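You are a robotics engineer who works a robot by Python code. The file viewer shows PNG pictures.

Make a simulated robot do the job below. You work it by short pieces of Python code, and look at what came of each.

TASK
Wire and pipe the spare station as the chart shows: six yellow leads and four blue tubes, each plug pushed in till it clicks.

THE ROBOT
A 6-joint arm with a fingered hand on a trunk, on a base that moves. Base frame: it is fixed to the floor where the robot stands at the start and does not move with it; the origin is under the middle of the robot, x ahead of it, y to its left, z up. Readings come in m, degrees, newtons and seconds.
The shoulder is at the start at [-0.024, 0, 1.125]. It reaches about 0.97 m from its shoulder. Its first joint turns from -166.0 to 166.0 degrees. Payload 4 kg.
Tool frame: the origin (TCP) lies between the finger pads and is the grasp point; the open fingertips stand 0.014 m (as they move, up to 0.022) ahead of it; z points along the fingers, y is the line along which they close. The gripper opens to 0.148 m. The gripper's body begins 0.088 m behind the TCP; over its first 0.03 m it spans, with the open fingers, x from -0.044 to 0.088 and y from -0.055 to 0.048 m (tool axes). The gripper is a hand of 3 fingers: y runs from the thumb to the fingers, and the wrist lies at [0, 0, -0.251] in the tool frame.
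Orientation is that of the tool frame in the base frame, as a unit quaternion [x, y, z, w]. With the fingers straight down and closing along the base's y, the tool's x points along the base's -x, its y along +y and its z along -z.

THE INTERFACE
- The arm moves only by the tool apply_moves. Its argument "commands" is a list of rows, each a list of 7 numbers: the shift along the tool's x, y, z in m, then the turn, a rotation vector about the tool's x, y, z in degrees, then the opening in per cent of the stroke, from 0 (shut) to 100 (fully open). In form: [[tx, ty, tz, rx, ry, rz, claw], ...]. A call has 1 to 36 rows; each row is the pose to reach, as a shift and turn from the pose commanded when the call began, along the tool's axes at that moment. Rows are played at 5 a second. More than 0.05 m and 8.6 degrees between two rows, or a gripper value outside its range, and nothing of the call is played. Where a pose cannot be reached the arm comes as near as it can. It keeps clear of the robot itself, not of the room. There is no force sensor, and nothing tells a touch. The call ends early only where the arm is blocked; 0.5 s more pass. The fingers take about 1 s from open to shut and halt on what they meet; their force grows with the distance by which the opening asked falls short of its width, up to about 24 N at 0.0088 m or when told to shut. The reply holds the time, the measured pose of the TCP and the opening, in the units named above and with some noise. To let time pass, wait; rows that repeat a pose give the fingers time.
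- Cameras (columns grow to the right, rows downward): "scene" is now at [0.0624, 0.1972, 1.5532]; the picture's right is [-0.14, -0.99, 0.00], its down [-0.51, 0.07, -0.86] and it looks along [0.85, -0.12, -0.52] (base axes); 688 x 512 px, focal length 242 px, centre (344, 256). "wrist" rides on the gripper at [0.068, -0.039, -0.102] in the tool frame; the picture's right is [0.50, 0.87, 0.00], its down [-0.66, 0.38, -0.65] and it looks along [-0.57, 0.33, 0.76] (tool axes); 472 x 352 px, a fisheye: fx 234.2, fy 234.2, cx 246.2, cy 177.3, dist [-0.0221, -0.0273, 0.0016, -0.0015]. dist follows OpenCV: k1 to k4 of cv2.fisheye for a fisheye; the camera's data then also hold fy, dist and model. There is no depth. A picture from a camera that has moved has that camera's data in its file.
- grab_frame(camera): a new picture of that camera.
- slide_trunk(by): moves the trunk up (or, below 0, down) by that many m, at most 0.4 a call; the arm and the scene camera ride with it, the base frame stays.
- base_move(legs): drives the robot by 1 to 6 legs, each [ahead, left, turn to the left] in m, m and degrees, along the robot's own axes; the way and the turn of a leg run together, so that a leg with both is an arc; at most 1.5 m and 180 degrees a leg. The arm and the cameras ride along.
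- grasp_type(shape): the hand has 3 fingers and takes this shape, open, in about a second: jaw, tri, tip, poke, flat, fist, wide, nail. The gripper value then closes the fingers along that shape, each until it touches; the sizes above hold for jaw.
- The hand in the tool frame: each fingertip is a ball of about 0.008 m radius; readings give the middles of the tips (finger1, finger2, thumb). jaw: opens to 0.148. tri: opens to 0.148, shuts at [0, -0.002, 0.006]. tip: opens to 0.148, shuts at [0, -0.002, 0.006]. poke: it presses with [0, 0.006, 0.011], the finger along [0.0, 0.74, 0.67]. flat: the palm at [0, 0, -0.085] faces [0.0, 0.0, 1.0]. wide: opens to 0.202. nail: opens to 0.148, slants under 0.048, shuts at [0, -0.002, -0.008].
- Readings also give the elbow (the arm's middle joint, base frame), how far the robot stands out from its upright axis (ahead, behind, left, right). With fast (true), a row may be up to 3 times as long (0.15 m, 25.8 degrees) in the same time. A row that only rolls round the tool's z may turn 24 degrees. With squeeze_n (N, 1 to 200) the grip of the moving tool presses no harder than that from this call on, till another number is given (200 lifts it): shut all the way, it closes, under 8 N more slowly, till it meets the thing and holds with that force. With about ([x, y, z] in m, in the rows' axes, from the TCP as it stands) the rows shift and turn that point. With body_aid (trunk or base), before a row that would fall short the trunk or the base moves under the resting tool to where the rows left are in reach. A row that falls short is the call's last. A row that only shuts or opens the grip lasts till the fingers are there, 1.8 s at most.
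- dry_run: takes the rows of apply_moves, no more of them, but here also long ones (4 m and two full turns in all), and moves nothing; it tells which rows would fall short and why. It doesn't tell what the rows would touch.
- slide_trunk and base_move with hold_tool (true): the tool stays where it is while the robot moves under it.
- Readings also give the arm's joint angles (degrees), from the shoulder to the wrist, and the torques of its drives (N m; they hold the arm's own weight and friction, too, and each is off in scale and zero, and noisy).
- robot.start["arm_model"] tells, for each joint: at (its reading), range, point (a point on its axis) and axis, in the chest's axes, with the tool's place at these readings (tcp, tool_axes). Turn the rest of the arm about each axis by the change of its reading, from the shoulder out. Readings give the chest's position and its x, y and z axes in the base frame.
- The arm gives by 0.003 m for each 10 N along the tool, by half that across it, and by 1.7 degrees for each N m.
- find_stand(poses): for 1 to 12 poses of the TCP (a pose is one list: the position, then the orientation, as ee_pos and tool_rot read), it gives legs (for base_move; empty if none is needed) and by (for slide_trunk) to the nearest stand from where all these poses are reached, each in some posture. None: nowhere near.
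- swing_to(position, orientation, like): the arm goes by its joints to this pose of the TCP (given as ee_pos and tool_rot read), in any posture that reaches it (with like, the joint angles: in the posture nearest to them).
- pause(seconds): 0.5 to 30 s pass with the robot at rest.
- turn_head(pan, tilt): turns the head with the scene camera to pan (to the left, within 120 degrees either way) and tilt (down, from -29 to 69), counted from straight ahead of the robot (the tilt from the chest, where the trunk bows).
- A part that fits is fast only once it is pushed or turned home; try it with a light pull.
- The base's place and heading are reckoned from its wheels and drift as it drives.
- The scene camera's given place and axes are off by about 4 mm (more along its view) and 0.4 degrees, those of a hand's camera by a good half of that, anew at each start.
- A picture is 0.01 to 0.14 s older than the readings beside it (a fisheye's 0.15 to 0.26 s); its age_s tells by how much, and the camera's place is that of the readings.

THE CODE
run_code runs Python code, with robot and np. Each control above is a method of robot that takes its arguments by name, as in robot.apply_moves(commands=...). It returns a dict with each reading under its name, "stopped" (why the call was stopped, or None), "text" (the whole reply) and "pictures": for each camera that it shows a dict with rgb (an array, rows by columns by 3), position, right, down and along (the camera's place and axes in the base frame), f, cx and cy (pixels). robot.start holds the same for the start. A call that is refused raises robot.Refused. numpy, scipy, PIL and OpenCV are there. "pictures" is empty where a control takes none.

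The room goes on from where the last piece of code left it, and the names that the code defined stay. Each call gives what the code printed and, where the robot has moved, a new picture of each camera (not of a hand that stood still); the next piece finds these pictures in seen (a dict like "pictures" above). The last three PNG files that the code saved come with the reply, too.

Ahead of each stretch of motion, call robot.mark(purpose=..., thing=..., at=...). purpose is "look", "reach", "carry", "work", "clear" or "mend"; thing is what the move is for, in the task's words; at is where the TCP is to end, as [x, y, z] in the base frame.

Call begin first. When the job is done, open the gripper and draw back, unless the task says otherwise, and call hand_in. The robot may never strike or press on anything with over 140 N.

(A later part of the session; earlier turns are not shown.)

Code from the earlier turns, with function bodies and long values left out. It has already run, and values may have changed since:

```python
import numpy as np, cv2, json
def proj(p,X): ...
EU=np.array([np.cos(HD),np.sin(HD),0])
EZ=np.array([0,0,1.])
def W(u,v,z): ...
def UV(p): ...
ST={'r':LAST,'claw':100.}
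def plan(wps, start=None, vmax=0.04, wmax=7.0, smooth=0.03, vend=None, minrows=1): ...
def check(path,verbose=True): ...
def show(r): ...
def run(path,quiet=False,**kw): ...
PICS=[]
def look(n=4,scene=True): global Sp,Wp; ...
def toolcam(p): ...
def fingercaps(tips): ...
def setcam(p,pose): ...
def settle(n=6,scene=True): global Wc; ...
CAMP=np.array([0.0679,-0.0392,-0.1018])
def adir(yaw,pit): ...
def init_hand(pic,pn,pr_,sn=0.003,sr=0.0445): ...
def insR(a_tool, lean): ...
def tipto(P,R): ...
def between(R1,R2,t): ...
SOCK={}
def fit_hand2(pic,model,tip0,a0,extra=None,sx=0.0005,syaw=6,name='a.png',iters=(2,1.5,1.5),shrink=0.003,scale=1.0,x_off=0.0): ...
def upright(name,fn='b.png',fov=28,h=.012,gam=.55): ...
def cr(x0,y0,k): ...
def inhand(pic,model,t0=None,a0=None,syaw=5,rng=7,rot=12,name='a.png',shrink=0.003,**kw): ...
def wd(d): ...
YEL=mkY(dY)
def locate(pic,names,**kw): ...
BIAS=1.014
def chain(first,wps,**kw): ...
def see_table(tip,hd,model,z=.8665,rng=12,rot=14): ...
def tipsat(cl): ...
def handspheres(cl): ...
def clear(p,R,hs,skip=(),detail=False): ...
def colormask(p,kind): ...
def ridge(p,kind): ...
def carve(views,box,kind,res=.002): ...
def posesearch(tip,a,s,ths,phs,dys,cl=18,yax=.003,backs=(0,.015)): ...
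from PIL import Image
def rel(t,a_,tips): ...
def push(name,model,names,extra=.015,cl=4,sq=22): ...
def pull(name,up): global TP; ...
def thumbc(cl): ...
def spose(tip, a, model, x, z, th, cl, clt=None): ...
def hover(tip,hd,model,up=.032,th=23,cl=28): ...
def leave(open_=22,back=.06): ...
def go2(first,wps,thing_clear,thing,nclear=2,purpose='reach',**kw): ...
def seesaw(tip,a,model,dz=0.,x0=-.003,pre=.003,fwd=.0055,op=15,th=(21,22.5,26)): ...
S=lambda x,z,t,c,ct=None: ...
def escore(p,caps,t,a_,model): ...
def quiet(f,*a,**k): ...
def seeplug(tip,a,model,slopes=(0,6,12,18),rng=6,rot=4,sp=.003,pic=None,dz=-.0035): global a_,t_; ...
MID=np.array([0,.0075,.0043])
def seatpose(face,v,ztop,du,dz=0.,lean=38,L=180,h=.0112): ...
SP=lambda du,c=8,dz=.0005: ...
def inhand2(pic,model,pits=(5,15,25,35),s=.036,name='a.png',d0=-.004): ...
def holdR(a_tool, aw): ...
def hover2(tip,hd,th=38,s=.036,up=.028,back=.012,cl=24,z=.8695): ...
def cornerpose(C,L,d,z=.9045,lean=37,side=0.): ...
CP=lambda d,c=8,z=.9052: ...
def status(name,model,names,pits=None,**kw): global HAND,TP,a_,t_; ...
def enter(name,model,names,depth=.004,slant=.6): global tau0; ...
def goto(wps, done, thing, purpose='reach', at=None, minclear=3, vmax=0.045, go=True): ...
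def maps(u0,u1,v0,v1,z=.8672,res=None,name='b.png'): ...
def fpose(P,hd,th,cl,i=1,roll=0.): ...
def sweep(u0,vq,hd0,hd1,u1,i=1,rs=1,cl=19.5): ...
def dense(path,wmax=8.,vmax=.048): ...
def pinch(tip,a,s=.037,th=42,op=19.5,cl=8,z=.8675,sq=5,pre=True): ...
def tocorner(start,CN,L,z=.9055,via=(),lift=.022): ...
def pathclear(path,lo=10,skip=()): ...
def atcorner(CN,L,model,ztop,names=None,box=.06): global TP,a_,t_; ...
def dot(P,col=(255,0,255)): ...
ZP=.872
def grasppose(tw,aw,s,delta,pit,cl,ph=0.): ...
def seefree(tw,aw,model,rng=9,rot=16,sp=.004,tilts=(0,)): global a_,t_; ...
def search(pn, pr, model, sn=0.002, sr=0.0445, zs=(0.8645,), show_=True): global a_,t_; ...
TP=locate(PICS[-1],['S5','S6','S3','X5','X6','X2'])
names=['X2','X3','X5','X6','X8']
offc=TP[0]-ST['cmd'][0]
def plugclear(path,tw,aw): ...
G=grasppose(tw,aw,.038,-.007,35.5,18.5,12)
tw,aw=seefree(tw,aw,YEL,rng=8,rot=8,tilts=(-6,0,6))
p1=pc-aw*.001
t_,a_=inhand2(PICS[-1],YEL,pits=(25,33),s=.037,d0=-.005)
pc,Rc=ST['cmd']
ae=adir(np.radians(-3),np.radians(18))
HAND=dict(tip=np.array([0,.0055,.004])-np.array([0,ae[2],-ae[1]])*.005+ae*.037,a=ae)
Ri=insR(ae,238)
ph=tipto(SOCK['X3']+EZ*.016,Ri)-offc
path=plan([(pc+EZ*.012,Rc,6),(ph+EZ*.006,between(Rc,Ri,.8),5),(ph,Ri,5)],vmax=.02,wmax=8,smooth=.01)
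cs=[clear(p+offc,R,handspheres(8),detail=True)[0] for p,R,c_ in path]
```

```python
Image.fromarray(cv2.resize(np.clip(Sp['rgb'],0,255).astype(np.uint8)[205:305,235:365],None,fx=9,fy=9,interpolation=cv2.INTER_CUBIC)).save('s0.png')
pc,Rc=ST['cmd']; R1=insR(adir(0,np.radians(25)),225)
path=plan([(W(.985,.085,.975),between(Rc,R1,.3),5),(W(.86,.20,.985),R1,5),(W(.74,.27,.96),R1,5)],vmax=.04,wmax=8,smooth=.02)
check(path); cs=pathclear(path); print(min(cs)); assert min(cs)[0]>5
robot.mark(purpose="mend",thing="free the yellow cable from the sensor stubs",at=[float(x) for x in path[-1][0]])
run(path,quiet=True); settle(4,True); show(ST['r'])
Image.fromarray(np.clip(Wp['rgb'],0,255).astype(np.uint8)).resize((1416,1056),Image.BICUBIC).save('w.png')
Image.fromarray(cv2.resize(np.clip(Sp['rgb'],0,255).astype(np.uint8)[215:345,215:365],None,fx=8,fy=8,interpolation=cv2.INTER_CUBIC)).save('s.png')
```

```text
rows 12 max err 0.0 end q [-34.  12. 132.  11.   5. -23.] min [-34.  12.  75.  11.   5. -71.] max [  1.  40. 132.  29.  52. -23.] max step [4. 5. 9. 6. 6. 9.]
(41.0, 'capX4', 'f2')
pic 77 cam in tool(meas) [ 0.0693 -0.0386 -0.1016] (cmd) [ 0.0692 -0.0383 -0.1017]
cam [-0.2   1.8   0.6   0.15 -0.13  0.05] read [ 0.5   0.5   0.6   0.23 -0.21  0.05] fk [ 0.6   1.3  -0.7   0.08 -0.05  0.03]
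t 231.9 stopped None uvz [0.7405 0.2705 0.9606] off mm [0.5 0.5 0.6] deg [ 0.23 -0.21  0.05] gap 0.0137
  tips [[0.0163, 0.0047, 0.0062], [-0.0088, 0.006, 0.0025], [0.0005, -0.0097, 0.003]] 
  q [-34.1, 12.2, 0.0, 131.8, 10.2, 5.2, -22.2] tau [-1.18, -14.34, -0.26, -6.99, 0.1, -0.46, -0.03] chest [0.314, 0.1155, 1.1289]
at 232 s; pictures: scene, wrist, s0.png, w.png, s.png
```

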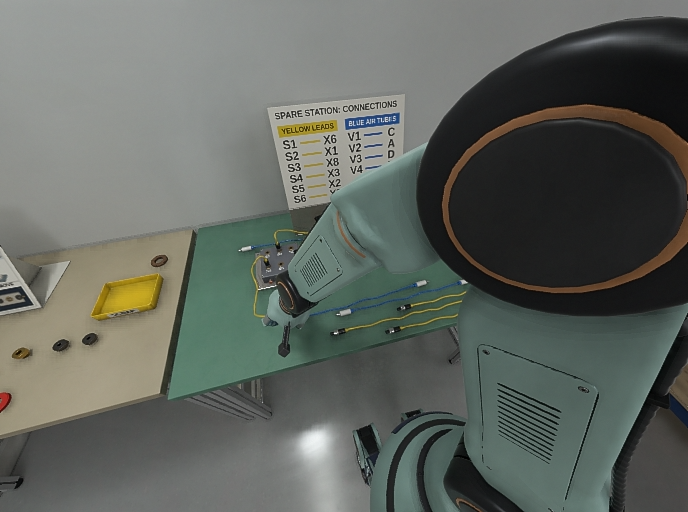

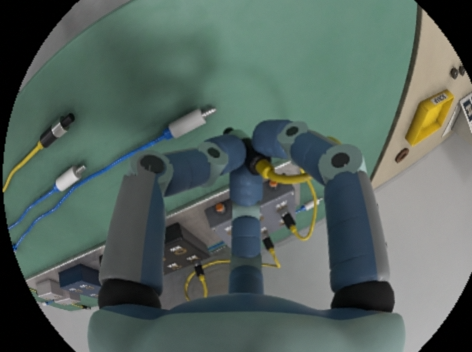

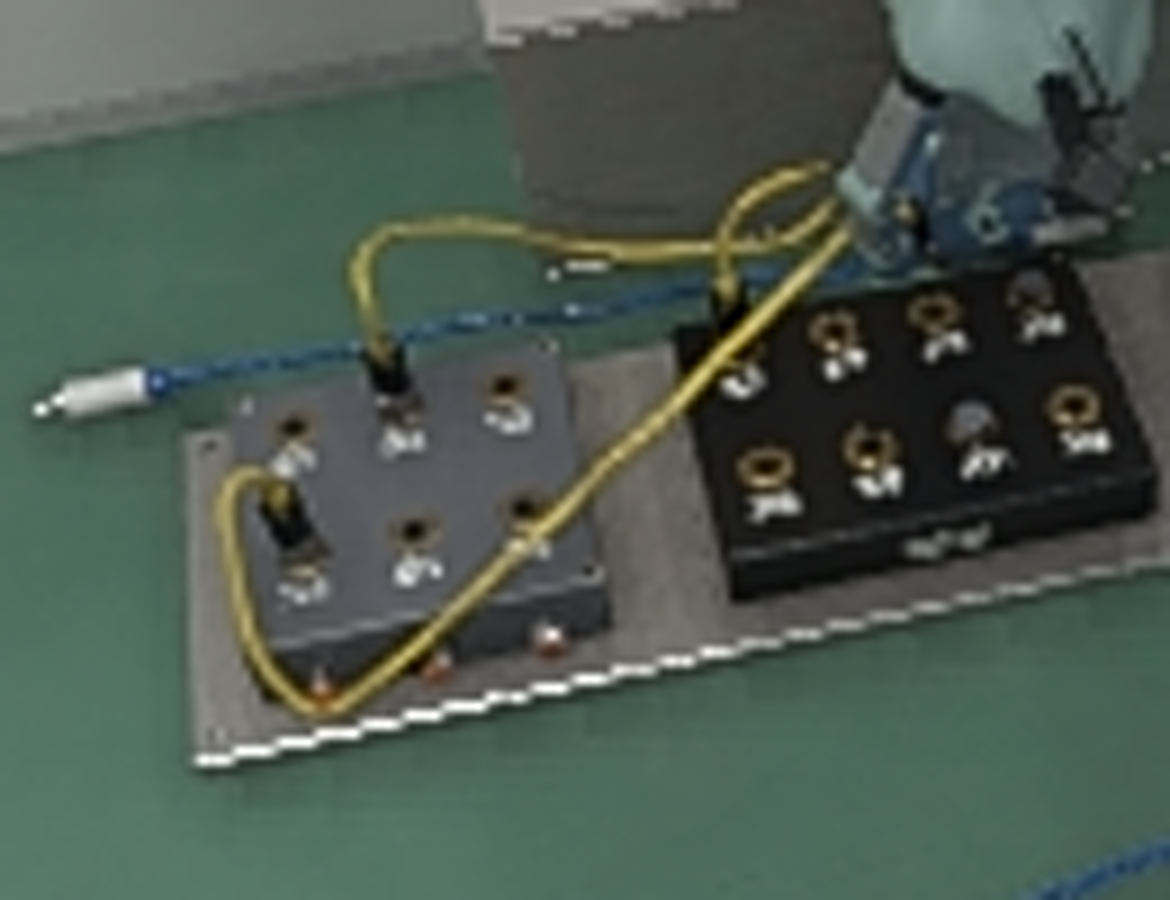

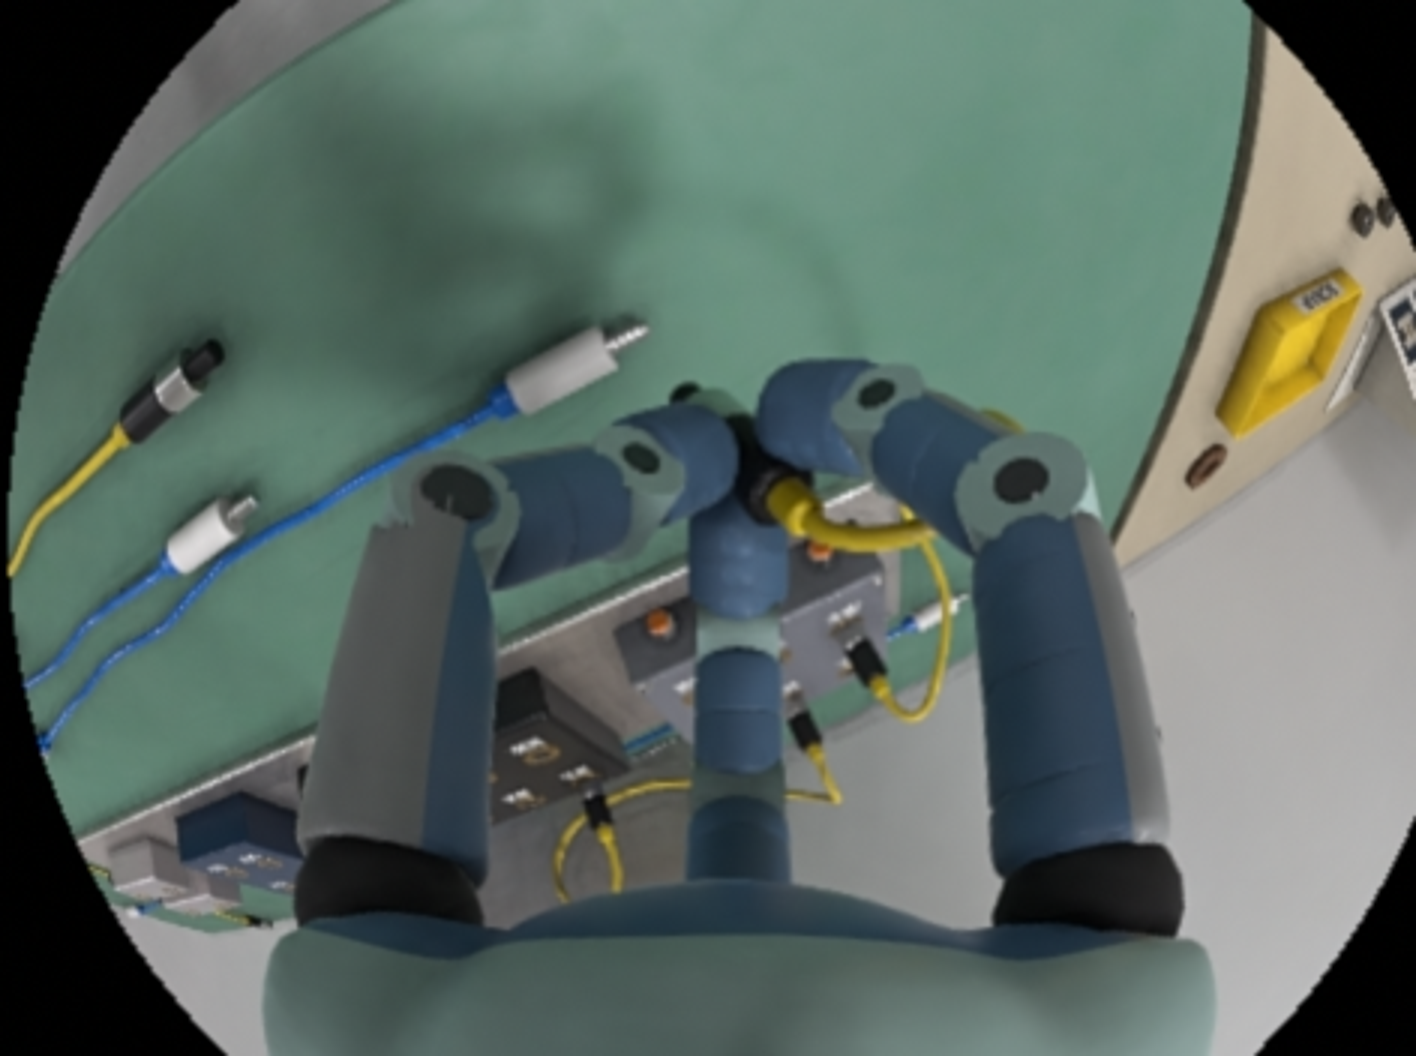

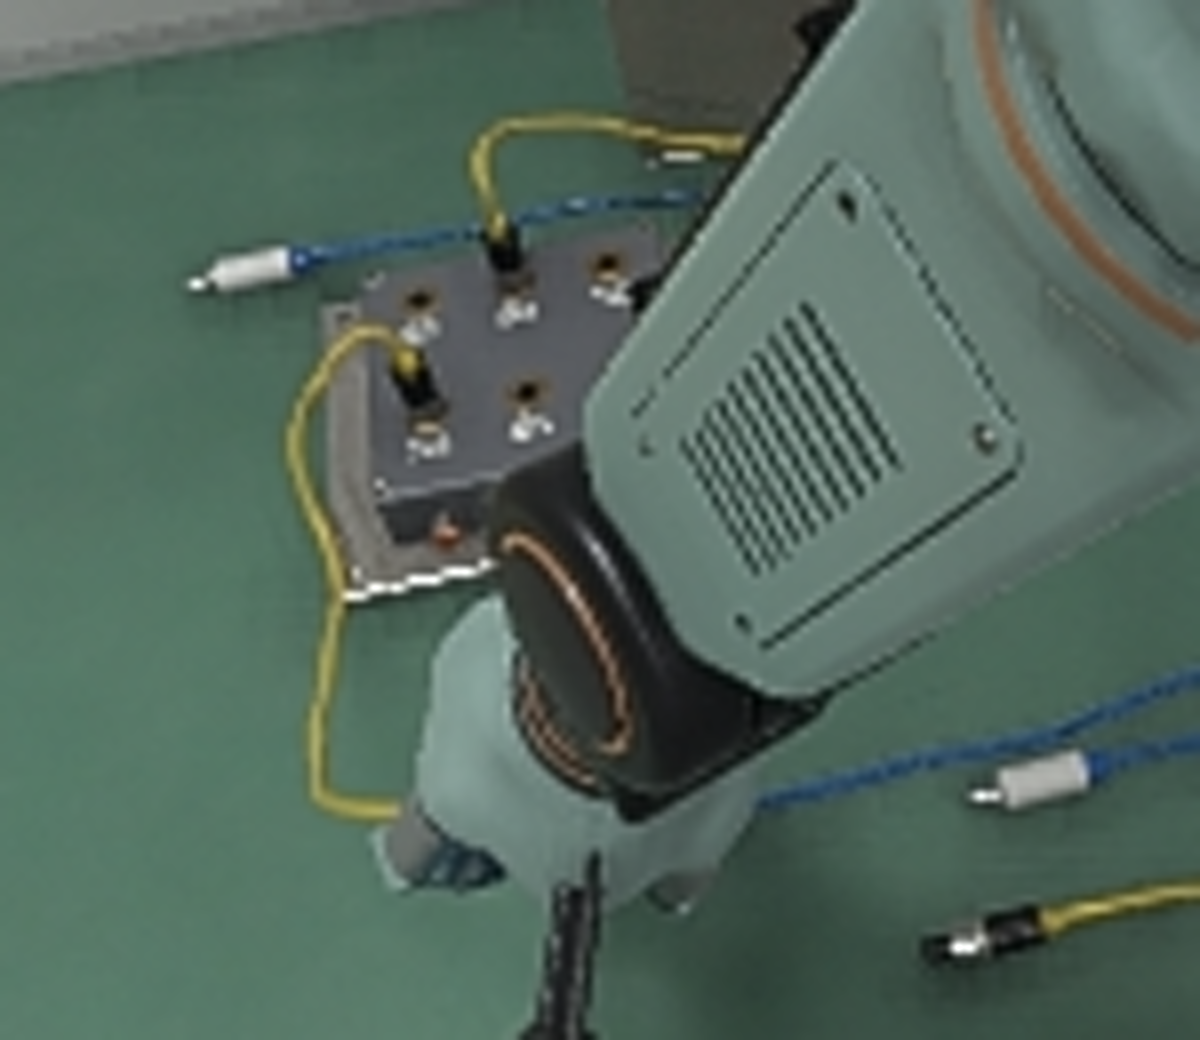

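```python
def inhand3(pic,model,pits=(5,14,23,32),yaws=(-14,-5,4),s=.036,d0=-.004,name='a.png'):
    tips=np.array(pic['r']['fingertips']); mid=(tips[0]+tips[1])/2; p=toolcam(pic['W']); p.pop('_f',None)
    caps=[(A,B,rad-.003*(i%3==0)) for i,(A,B,rad) in enumerate(fingercaps(tips))]; out=[]
    for pi in pits:
      for ya in yaws:
        a0=adir(np.radians(ya),np.radians(pi)); t0=mid+a0*s+np.array([0,a0[2],-a0[1]])*d0
        t1,a1=quiet(inhand,pic,model,t0,a0,rng=5,rot=6,name=None,syaw=12); out.append((escore(p,caps,t1,a1,model),t1,a1))
    print(sorted([round(float(o[0]),2) for o in out])[::-1][:5]); _,t1,a1=max(out,key=lambda o:o[0])
    return fit_hand2(pic,model,t1,a1,syaw=12,name=name,iters=(1.5,1.5))
t_,a_=inhand3(PICS[-1],YEL); rel(t_,a_,ST['r']['fingertips'])
pc,Rc=ST['cmd']; HAND=dict(tip=CAMP+(t_-CAMP)*BIAS,a=a_); Ri=insR(a_,215); ph=tipto(SOCK['X3']+EZ*.018,Ri)-offc
Rh=insR(adir(0,np.radians(30)),215)
path=plan([(W(.82,.32,1.14),Rh,5),(W(1.04,.27,1.19),Rh,5),(W(1.085,.11,1.10),insR(adir(0,np.radians(28)),205),5),(ph+EZ*.04+EU*.015,Ri,5),(ph,Ri,5)],vmax=.045,wmax=8,smooth=.04)
qs,es=check(path); print(np.round(qs[::2])); cs=pathclear(path); print(min(cs))
```

```text
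[5.81, 5.8, 5.76, 4.97, 4.74]
in hand: tip [ -6.1 -10.5  34.4] yaw,pitch [-14.9  25.7] pinch s 35.3 side -0.8 delta -1.2 n 73 res 0.22
s 35.3 side -0.8 delta -1.2 yaw -14.9 pitch 25.7 tip dists [13.5 11.9 12.9] s of tips [36.7 34.  29.3]
rows 20 max err 0.0 end q [  6.  42.  75.  37.  54. -67.] min [-37.   5.  60.  -9.   8. -67.] max [  6.  42. 130.  37.  57.   6.] max step [ 4.  6. 11.  9.  6. 13.]
[[-34.  11. 130.   3.   8. -14.]
 [-36.   6. 122.  -6.  18.  -1.]
 [-37.   5. 110.  -9.  30.   6.]
 [-31.  11.  95.  -2.  38.  -4.]
 [-25.  20.  77.   3.  46. -13.]
 [-19.  30.  60.   7.  54. -18.]
 [-12.  31.  64.   9.  50. -22.]
 [ -5.  34.  67.  15.  48. -30.]
 [  4.  38.  70.  31.  55. -55.]
 [  6.  42.  73.  37.  56. -66.]]
(29.7, 'capX4', 'f2')
at 232 s; pictures: a.png
```

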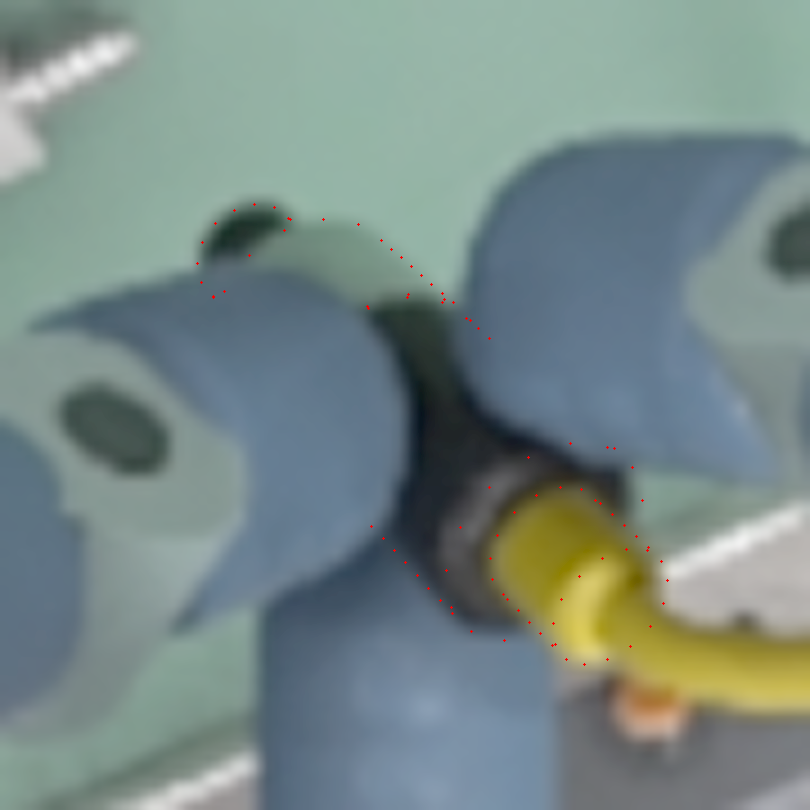

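```python
robot.mark(purpose="carry",thing="yellow plug to X3, loop to the back",at=[float(x) for x in ph])
run(path,quiet=True); settle(6,True); show(ST['r'])
def status(name,model,names,full=False,**kw):
    global TP,t_,a_,HAND
    TP=locate(PICS[-1],names)
    if full: t_,a_=inhand3(PICS[-1],model,**kw)
    else: t_,a_=inhand(PICS[-1],model,t_,a_,rng=4,rot=6,syaw=12)
    HAND=dict(tip=CAMP+(t_-CAMP)*BIAS,a=a_)
    print('tip-socket mm',np.round(UV(TP[0]+TP[1]@HAND['tip']-SOCK[name])*1000,2),'dir',np.round(UV(TP[1]@a_),3))
def scrop(x0=235,y0=195,x1=385,y1=305,name='s.png'):
    k=1300/(x1-x0); Image.fromarray(cv2.resize(np.clip(Sp['rgb'],0,255).astype(np.uint8)[y0:y1,x0:x1],None,fx=k,fy=k,interpolation=cv2.INTER_CUBIC)).save(name)
status('X3',YEL,names,full=True); upright('X3',fov=26,h=.015,gam=.5); scrop()
```

```text
pic 78 cam in tool(meas) [ 0.0692 -0.0403 -0.1026] (cmd) [ 0.0698 -0.0386 -0.1033]
cam [-1.2   0.5   1.8  -0.17  0.11 -0.12] read [ 0.6   0.2   1.2  -0.2   0.11 -0.29] fk [-0.    0.9   0.4  -0.2   0.06 -0.19]
t 236.7 stopped None uvz [1.019  0.0471 0.9542] off mm [0.6 0.2 1.2] deg [-0.2   0.11 -0.29] gap 0.013
  tips [[0.0158, 0.005, 0.0061], [-0.0101, 0.005, 0.0035], [0.0002, -0.0074, 0.0023]] 
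  q [6.3, 42.2, 0.0, 75.0, 37.1, 54.0, -66.8] tau [-0.03, -25.22, -0.08, -9.9, 0.33, 0.21, 0.14] chest [0.314, 0.1155, 1.1289]
pnp: true-cmd mm [ 0.12 -2.58  2.21] deg [-0.23  0.16 -0.18] dr -0.26 {'X2': (36, 0.17), 'X3': (36, 0.15), 'X5': (21, 0.08), 'X6': (36, 0.09), 'X8': (36, 0.08)}
[5.3, 5.29, 4.74, 4.71, 4.66]
in hand: tip [-10.9   2.5  37.4] yaw,pitch [-21.6   4. ] pinch s 35.4 side -0.7 delta -0.2 n 44 res 0.21
tip-socket mm [13.76  3.69 20.37] dir [ 0.342  0.127 -0.931]
at 237 s; pictures: scene, wrist, a.png, b.png, s.png
```

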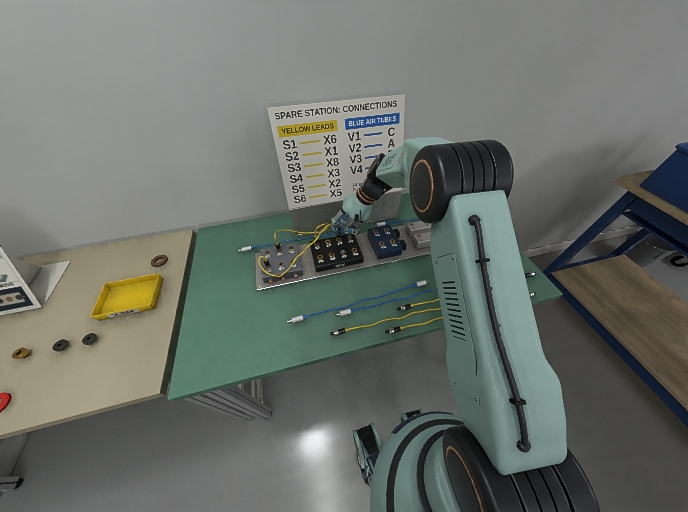

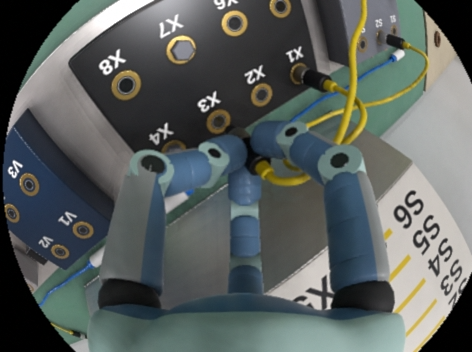

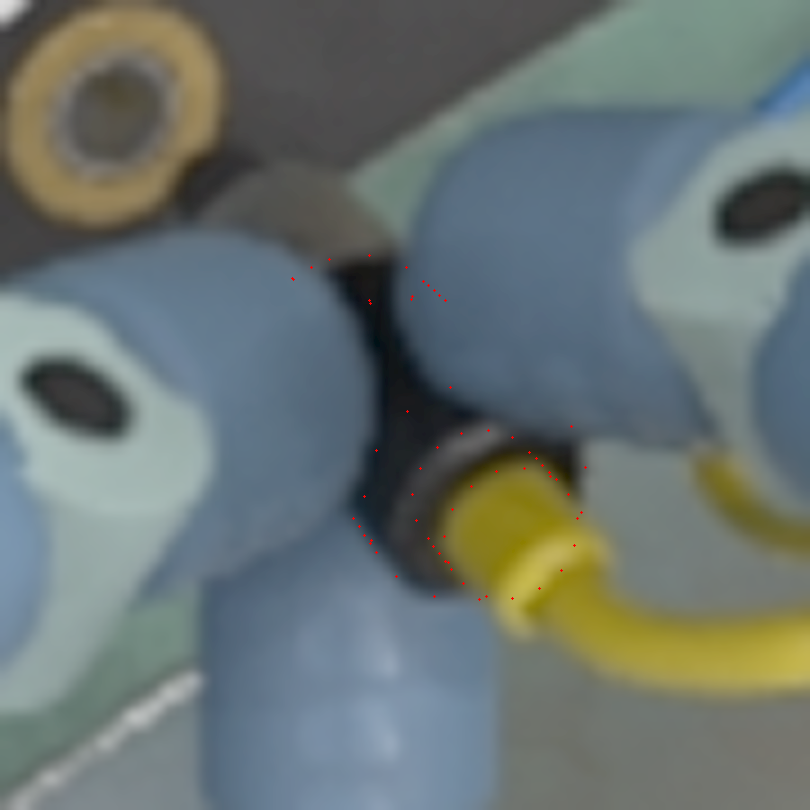

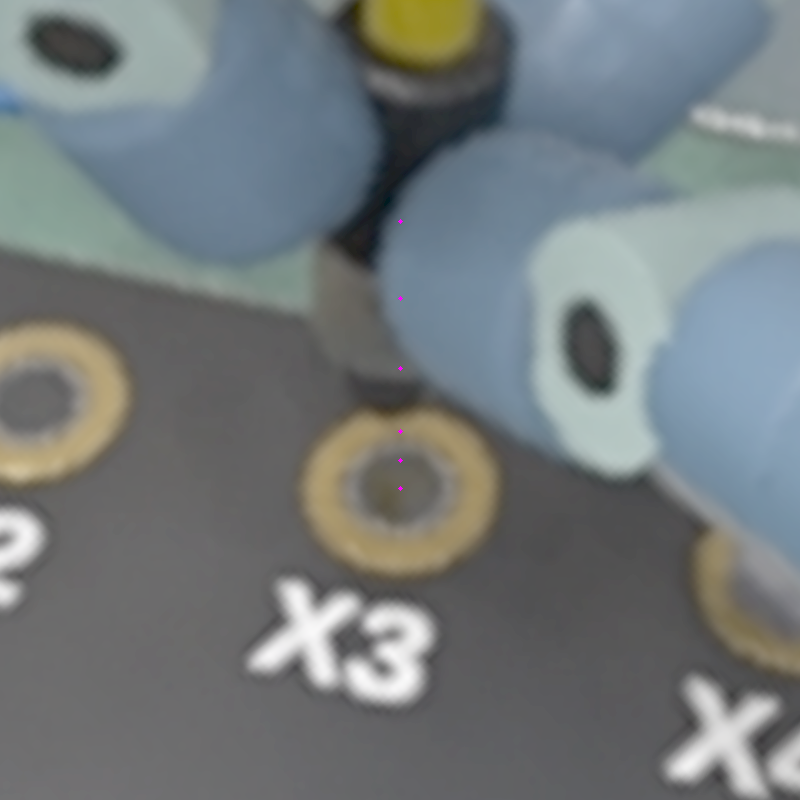

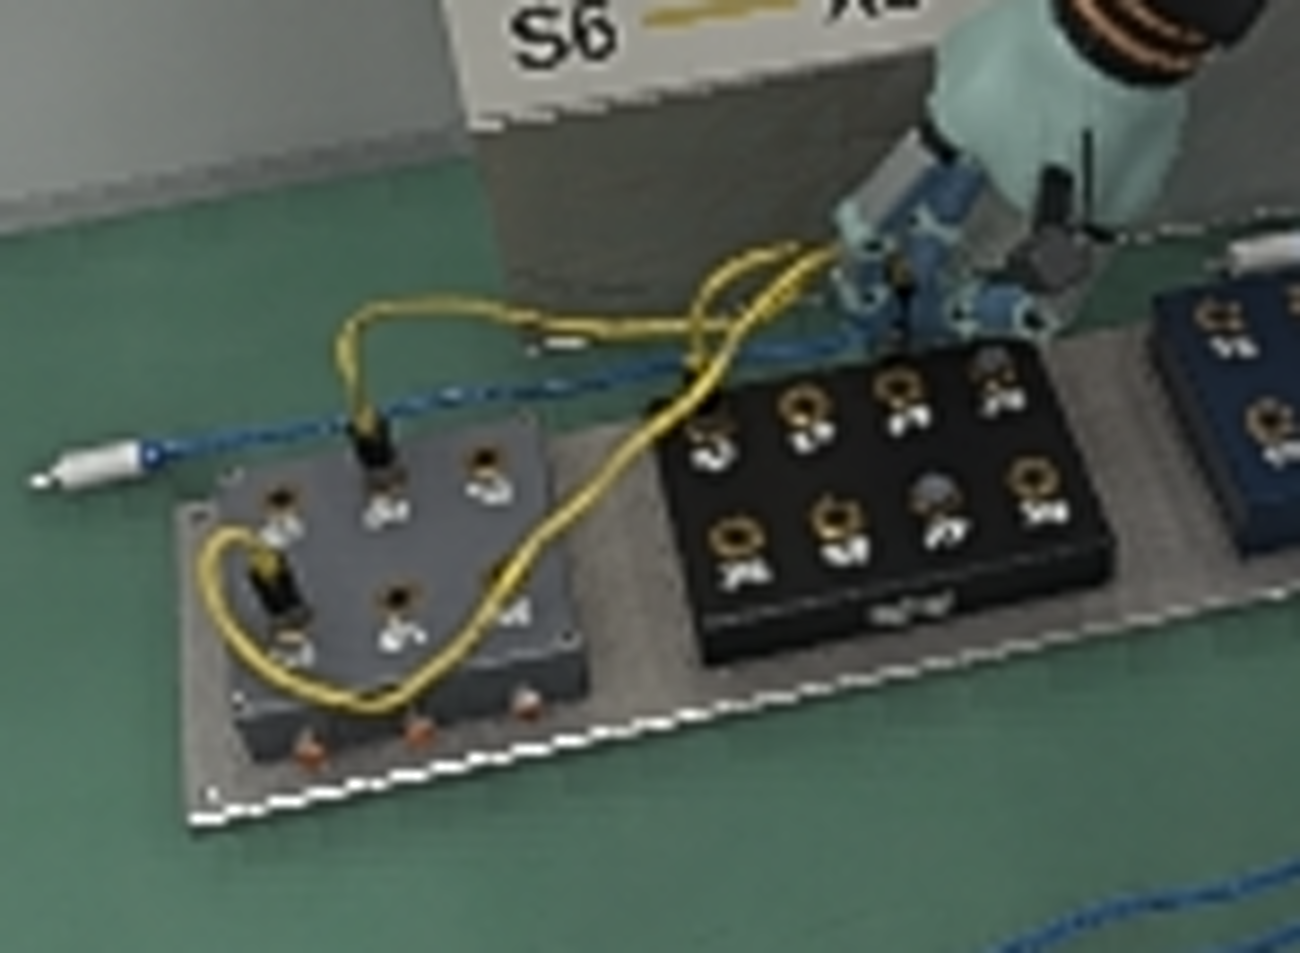

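```python
def c_of(t,a_,h=45,k=9):
    cen=proj(toolcam(Wp),t-a_*.025); return cr(int(cen[0])-h,int(cen[1])-h,k)
c2=c_of(t_,a_); pn=c2(228,200); pr=c2(528,545); print(pn,pr)
t0,a0=init_hand(PICS[-1],pn,pr,sn=.002); t_,a_=fit_hand2(PICS[-1],YEL,t0,a0,syaw=15); rel(t_,a_,ST['r']['fingertips'])
HAND=dict(tip=CAMP+(t_-CAMP)*BIAS,a=a_); print(np.round(UV(TP[0]+TP[1]@HAND['tip']-SOCK['X3'])*1000,2),np.round(UV(TP[1]@a_),3))
```

```text
(229.88888888888889, 130.77777777777777) (263.22222222222223, 169.11111111111111)
in hand: tip [ -4.4 -10.4  36.3] yaw,pitch [-10.2  26.3] pinch s 35.8 side -0.9 delta 0.2 n 68 res 0.25
s 35.8 side -0.9 delta 0.2 yaw -10.2 pitch 26.3 tip dists [13.9 12.  12.4] s of tips [36.9 34.6 32.1]
[-0.43  1.12 17.57] [-0.065  0.051 -0.997]
at 237 s; pictures: a.png
```

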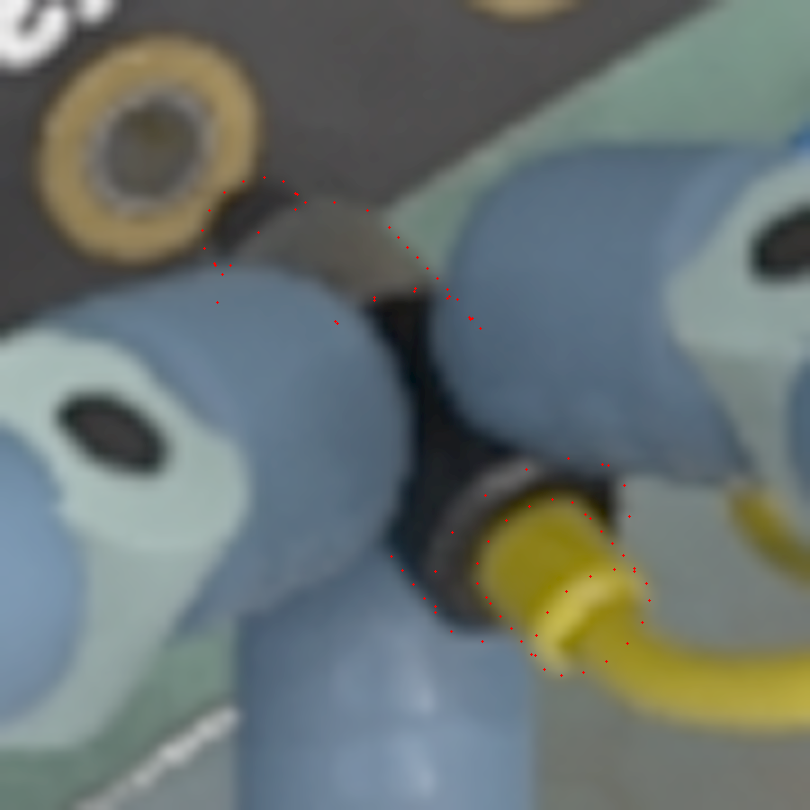

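```python
pc,Rc=ST['cmd']; CN=(.9215,.2020); ZF=.9102
p1,Rs=cornerpose(CN,225,-.026,ZF); p2,_=cornerpose(CN,225,-.016,ZF)
path=plan([(W(.96,.09,.965),between(Rc,Rs,.3),8),(p1+EZ*.035+wd(225)*.008,Rs,8),(p1+EZ*.004,Rs,8),(p2+EZ*.001,Rs,8)],vmax=.035,wmax=8,smooth=.012)
path=[(p,R,8) for p,R,c in path]
check(path); cs=pathclear(path); print(cs[-4:],min(cs)); print([np.round(UV(p+R@HAND['tip']),3) for p,R,c_ in path])
```

```text
rows 9 max err 0.0 end q [ -10.   29.  117.  105.   20. -136.] min [ -10.   24.   79.   39.   20. -136.] max [  6.  40. 120. 105.  52. -69.] max step [ 4.  5.  9. 18.  7. 18.]
[(35.3, 'X', 'f2'), (29.5, 'X', 'f1'), (17.6, 'X', 'f1'), (12.5, 'S', 'f1')] (12.5, 'S', 'f1')
[array([1.011, 0.063, 0.916]), array([0.992, 0.078, 0.92 ]), array([0.969, 0.096, 0.925]), array([0.95 , 0.119, 0.921]), array([0.933, 0.143, 0.916]), array([0.915, 0.166, 0.91 ]), array([0.908, 0.181, 0.894]), array([0.913, 0.186, 0.878]), array([0.919, 0.191, 0.874])]
at 237 s; pictures: none, as the robot has not moved
```

```python
def cornerpose(C,L,d,z=.9102,lean=37,side=0.,yaw=0.):
    R=insR(adir(np.radians(yaw),np.radians(lean)),L); return W(C[0],C[1],z)-wd(L)*d+wd(L+90)*side-R@MID,R
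p1,Rs=cornerpose(CN,225,-.028,ZF,lean=33,yaw=-8,side=.002); p2,_=cornerpose(CN,225,-.018,ZF,lean=33,yaw=-8,side=.002)
path=plan([(W(.96,.09,.965),between(Rc,Rs,.3),8),(p1+EZ*.035+wd(225)*.008,Rs,8),(p1+EZ*.004,Rs,8),(p2+EZ*.0015,Rs,8)],vmax=.035,wmax=8,smooth=.012)
path=[(p,R,8) for p,R,c in path]; check(path); assert min(pathclear(path))[0]>5
robot.mark(purpose="mend",thing="seat the yellow plug in the fingers again at the S block's corner",at=[float(x) for x in p2])
run(path,quiet=True,squeeze_n=8); settle(4,False); show(ST['r'])
def atcorner(CN,L,model,ztop,names,pits=(28,40,52),yaws=(-8,2),d0=.002):
    global t_,a_,TP,CT
    t_,a_=inhand3(PICS[-1],model,pits=pits,yaws=yaws,d0=d0); TP=locate(PICS[-1],names)
    tw=TP[0]+TP[1]@(CAMP+(t_-CAMP)*BIAS); aw=TP[1]@a_; ap=W(CN[0],CN[1],ztop); s_e=(tw-ap)@aw; d=tw-aw*s_e-ap
    print('tip',np.round(UV(tw),4),'dir',np.round(UV(aw),2),'apex at s %.1f, axis out %.1f side %.1f'%(s_e*1000,np.hypot(d@wd(L),d[2])*1000,d@wd(L+90)*1000),'nut side %.1f out %.1f'%((tw-aw*.01-ap)@wd(L+90)*1000,(tw-aw*.01-ap)@wd(L)*1000))
    Wt=setcam(Wp,TP); x0,y0,k=170,70,6
    im=np.clip(Wp['rgb'],0,255)[y0:y0+140,x0:x0+160]; big=np.ascontiguousarray(cv2.resize((255*(im/255.)**.6).astype(np.uint8),None,fx=k,fy=k,interpolation=cv2.INTER_CUBIC))
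    sg=1 if L>180 else -1
    for P in [W(CN[0],CN[1],z) for z in np.arange(ZP,ztop,.003)]+[W(CN[0],CN[1]+sg*x,z) for x in np.arange(0,.06,.005) for z in(ZP,ztop)]+[W(CN[0]+x,CN[1],ztop) for x in np.arange(0,.04,.005)]:
        q=proj(Wt,P); cv2.circle(big,(int((q[0]-x0+.5)*k),int((q[1]-y0+.5)*k)),2,(255,0,255),-1)
    Image.fromarray(big).save('b.png')
atcorner((.9215,.1995),225,YEL,.902,['S5','S3','S6','X5','X6','X2'],yaws=(-16,-8))
```

```text
rows 9 max err 0.0 end q [  -7.   31.  109.   69.   29. -102.] min [  -7.   27.   78.   38.   29. -103.] max [  6.  40. 112.  69.  52. -69.] max step [3. 4. 7. 7. 5. 7.]
pic 79 cam in tool(meas) [ 0.0686 -0.0385 -0.1013] (cmd) [ 0.0699 -0.0372 -0.1021]
cam [-0.5   2.5   1.6   0.11  0.05  0.05] read [-0.4   1.3   1.7   0.01 -0.07  0.04] fk [-0.7   2.4   0.5   0.09  0.02  0.08]
t 239.5 stopped None uvz [0.9042 0.1826 0.9129] off mm [-0.4  1.3  1.7] deg [ 0.01 -0.07  0.04] gap 0.0128
  tips [[0.0143, 0.0068, 0.0061], [-0.0128, 0.005, 0.0059], [0.0, -0.0108, 0.0041]] 
  q [-7.3, 31.2, 0.0, 109.4, 68.8, 28.5, -102.2] tau [-0.7, -21.01, -0.18, -7.02, 0.25, 0.43, 0.08] chest [0.3139, 0.1155, 1.1289]
[5.99, 4.14, 3.94, 3.61, 3.46]
in hand: tip [ -0.3 -10.1  37.2] yaw,pitch [-0.5 25.5] pinch s 35.1 side -0.8 delta -0.9 n 84 res 0.22
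pnp: true-cmd mm [-0.63 -2.09  2.04] deg [ 0.64 -0.05  0.07] dr -0.03 {'S3': (34, 0.41), 'S6': (12, 0.15), 'X5': (36, 0.17), 'X2': (23, 0.19)}
tip [0.9093 0.1923 0.8755] dir [-0.01  0.19 -0.98] apex at s 24.8, axis out 16.9 side 0.1 nut side -2.1 out 14.9
at 239 s; pictures: scene, wrist, a.png, b.png
```

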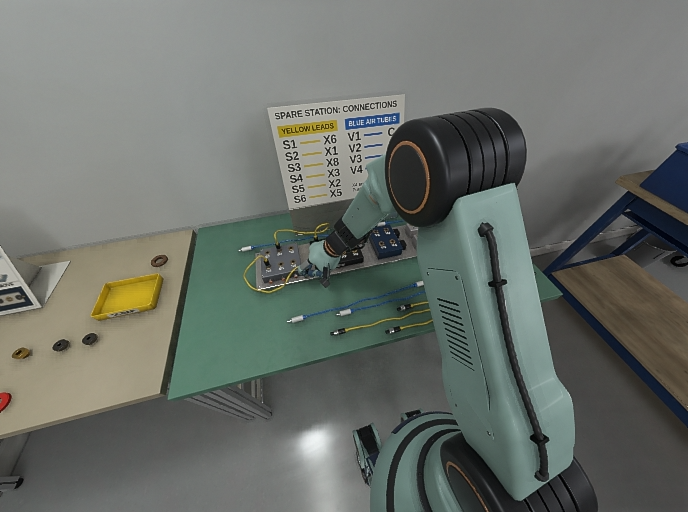

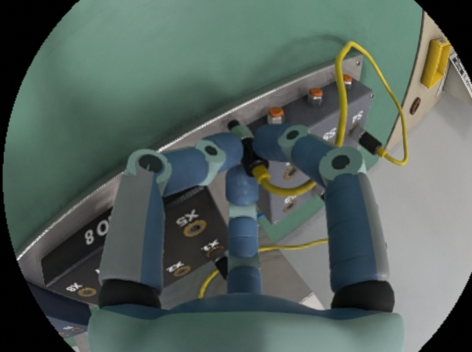

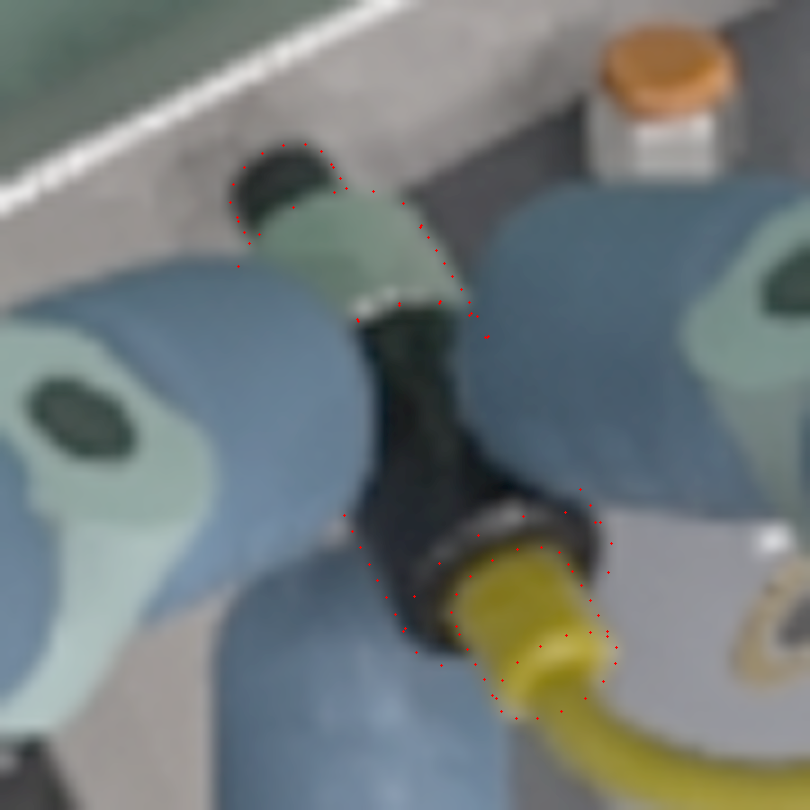

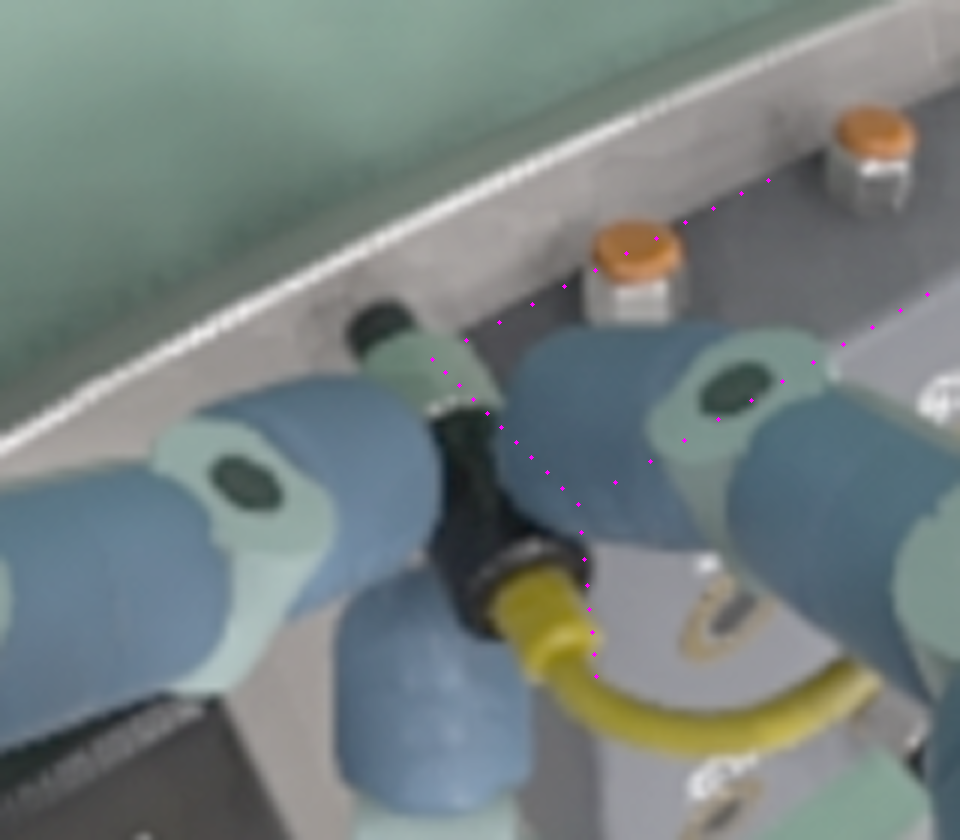

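```python
import inspect
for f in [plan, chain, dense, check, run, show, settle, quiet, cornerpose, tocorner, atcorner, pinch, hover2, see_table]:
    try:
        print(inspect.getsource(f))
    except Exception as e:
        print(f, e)
```

```text
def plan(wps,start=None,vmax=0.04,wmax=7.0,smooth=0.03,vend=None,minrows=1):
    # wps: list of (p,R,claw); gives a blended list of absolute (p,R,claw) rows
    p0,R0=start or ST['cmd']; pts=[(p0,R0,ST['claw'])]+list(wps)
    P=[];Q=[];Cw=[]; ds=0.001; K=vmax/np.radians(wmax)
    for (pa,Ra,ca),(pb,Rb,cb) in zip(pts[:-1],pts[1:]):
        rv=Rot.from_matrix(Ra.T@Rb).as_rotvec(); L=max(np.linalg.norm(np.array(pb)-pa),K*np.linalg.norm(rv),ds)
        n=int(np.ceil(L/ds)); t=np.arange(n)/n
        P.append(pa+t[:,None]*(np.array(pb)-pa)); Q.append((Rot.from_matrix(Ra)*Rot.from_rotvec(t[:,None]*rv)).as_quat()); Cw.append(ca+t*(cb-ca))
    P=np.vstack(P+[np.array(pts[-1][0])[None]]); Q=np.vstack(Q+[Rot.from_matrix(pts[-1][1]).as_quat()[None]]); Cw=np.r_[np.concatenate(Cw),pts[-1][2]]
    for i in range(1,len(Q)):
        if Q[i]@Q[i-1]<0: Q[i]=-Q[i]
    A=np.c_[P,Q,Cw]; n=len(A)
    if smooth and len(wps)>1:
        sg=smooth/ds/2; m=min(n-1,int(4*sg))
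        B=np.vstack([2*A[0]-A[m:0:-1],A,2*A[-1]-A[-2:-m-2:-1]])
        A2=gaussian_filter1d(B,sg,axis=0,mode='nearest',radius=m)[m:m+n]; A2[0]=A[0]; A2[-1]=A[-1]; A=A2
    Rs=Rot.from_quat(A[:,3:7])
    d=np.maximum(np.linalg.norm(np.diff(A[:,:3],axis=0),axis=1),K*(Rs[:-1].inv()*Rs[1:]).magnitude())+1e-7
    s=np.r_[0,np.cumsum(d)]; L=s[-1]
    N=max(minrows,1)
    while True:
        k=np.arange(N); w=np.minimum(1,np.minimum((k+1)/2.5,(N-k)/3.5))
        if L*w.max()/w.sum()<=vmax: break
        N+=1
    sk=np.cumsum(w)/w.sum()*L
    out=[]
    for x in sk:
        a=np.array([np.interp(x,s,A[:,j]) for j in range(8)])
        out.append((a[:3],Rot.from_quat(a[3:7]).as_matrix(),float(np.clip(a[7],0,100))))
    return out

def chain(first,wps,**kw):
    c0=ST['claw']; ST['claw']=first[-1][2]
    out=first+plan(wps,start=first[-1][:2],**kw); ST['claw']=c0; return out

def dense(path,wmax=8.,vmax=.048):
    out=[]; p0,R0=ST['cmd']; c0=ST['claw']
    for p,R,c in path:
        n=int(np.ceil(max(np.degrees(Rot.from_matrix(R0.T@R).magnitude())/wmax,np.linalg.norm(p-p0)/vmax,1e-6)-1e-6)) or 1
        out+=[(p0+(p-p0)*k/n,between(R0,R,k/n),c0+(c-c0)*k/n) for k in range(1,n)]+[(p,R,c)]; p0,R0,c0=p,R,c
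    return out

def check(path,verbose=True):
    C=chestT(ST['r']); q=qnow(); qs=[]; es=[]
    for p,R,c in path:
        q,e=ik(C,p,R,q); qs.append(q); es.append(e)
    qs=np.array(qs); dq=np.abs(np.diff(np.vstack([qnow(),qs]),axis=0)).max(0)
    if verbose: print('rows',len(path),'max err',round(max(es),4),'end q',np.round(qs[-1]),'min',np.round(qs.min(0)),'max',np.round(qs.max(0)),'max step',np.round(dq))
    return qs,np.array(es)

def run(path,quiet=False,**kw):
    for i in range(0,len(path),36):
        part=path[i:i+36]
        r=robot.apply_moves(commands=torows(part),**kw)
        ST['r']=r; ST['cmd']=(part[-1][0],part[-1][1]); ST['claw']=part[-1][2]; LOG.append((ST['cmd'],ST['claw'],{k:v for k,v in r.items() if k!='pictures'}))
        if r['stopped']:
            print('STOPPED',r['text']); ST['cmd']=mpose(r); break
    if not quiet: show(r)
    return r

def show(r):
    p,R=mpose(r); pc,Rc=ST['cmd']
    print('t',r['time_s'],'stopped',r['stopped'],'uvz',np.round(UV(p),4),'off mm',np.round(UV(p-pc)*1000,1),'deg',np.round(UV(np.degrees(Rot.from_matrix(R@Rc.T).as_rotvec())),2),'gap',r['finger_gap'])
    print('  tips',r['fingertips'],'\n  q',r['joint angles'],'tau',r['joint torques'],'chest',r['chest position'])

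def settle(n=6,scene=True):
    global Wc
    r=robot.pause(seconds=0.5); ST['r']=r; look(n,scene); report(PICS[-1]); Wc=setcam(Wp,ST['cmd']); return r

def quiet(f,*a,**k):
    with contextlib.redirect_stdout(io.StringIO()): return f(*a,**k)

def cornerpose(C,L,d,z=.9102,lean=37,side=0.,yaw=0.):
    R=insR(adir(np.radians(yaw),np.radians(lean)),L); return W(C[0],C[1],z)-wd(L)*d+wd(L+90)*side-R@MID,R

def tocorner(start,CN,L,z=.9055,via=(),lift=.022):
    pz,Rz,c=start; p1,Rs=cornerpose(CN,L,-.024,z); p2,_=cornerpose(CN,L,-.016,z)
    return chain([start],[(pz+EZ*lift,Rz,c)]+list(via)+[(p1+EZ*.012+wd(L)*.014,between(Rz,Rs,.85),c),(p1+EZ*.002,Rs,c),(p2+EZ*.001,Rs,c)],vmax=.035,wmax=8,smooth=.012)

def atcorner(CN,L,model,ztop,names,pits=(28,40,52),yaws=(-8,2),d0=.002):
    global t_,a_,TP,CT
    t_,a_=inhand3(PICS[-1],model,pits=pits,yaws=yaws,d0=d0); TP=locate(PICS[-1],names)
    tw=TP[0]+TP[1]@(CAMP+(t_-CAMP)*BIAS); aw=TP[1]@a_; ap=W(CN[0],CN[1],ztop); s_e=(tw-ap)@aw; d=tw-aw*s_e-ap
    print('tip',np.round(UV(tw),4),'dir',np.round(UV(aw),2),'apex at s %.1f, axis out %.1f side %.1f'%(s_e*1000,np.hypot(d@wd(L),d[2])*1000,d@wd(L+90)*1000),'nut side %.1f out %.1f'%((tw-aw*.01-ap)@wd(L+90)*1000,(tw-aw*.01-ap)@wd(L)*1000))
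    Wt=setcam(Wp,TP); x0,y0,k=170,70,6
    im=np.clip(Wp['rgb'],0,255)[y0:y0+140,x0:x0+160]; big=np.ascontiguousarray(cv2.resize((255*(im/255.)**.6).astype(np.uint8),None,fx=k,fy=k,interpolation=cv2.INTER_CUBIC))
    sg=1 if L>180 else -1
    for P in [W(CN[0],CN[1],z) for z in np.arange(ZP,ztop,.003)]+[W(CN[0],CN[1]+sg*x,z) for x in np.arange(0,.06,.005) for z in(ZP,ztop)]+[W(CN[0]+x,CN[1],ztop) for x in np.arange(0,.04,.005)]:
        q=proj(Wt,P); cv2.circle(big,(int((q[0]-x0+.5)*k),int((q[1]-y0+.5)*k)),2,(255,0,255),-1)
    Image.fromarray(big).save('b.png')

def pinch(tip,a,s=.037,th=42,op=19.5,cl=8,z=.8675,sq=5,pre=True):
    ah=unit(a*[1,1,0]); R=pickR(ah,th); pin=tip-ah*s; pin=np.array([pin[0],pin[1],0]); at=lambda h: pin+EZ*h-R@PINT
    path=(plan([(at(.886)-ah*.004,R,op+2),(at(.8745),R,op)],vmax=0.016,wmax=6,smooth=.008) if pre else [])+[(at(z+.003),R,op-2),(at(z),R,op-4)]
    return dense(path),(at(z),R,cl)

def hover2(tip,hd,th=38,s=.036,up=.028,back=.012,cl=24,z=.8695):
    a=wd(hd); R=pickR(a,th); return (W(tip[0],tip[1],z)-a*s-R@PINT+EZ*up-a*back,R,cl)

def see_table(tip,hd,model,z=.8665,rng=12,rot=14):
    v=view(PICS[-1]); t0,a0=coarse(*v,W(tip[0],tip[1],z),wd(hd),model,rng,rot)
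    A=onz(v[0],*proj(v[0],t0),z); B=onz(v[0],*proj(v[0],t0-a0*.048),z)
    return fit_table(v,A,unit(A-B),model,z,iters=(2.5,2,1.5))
at 239 s; pictures: none, as the robot has not moved
```

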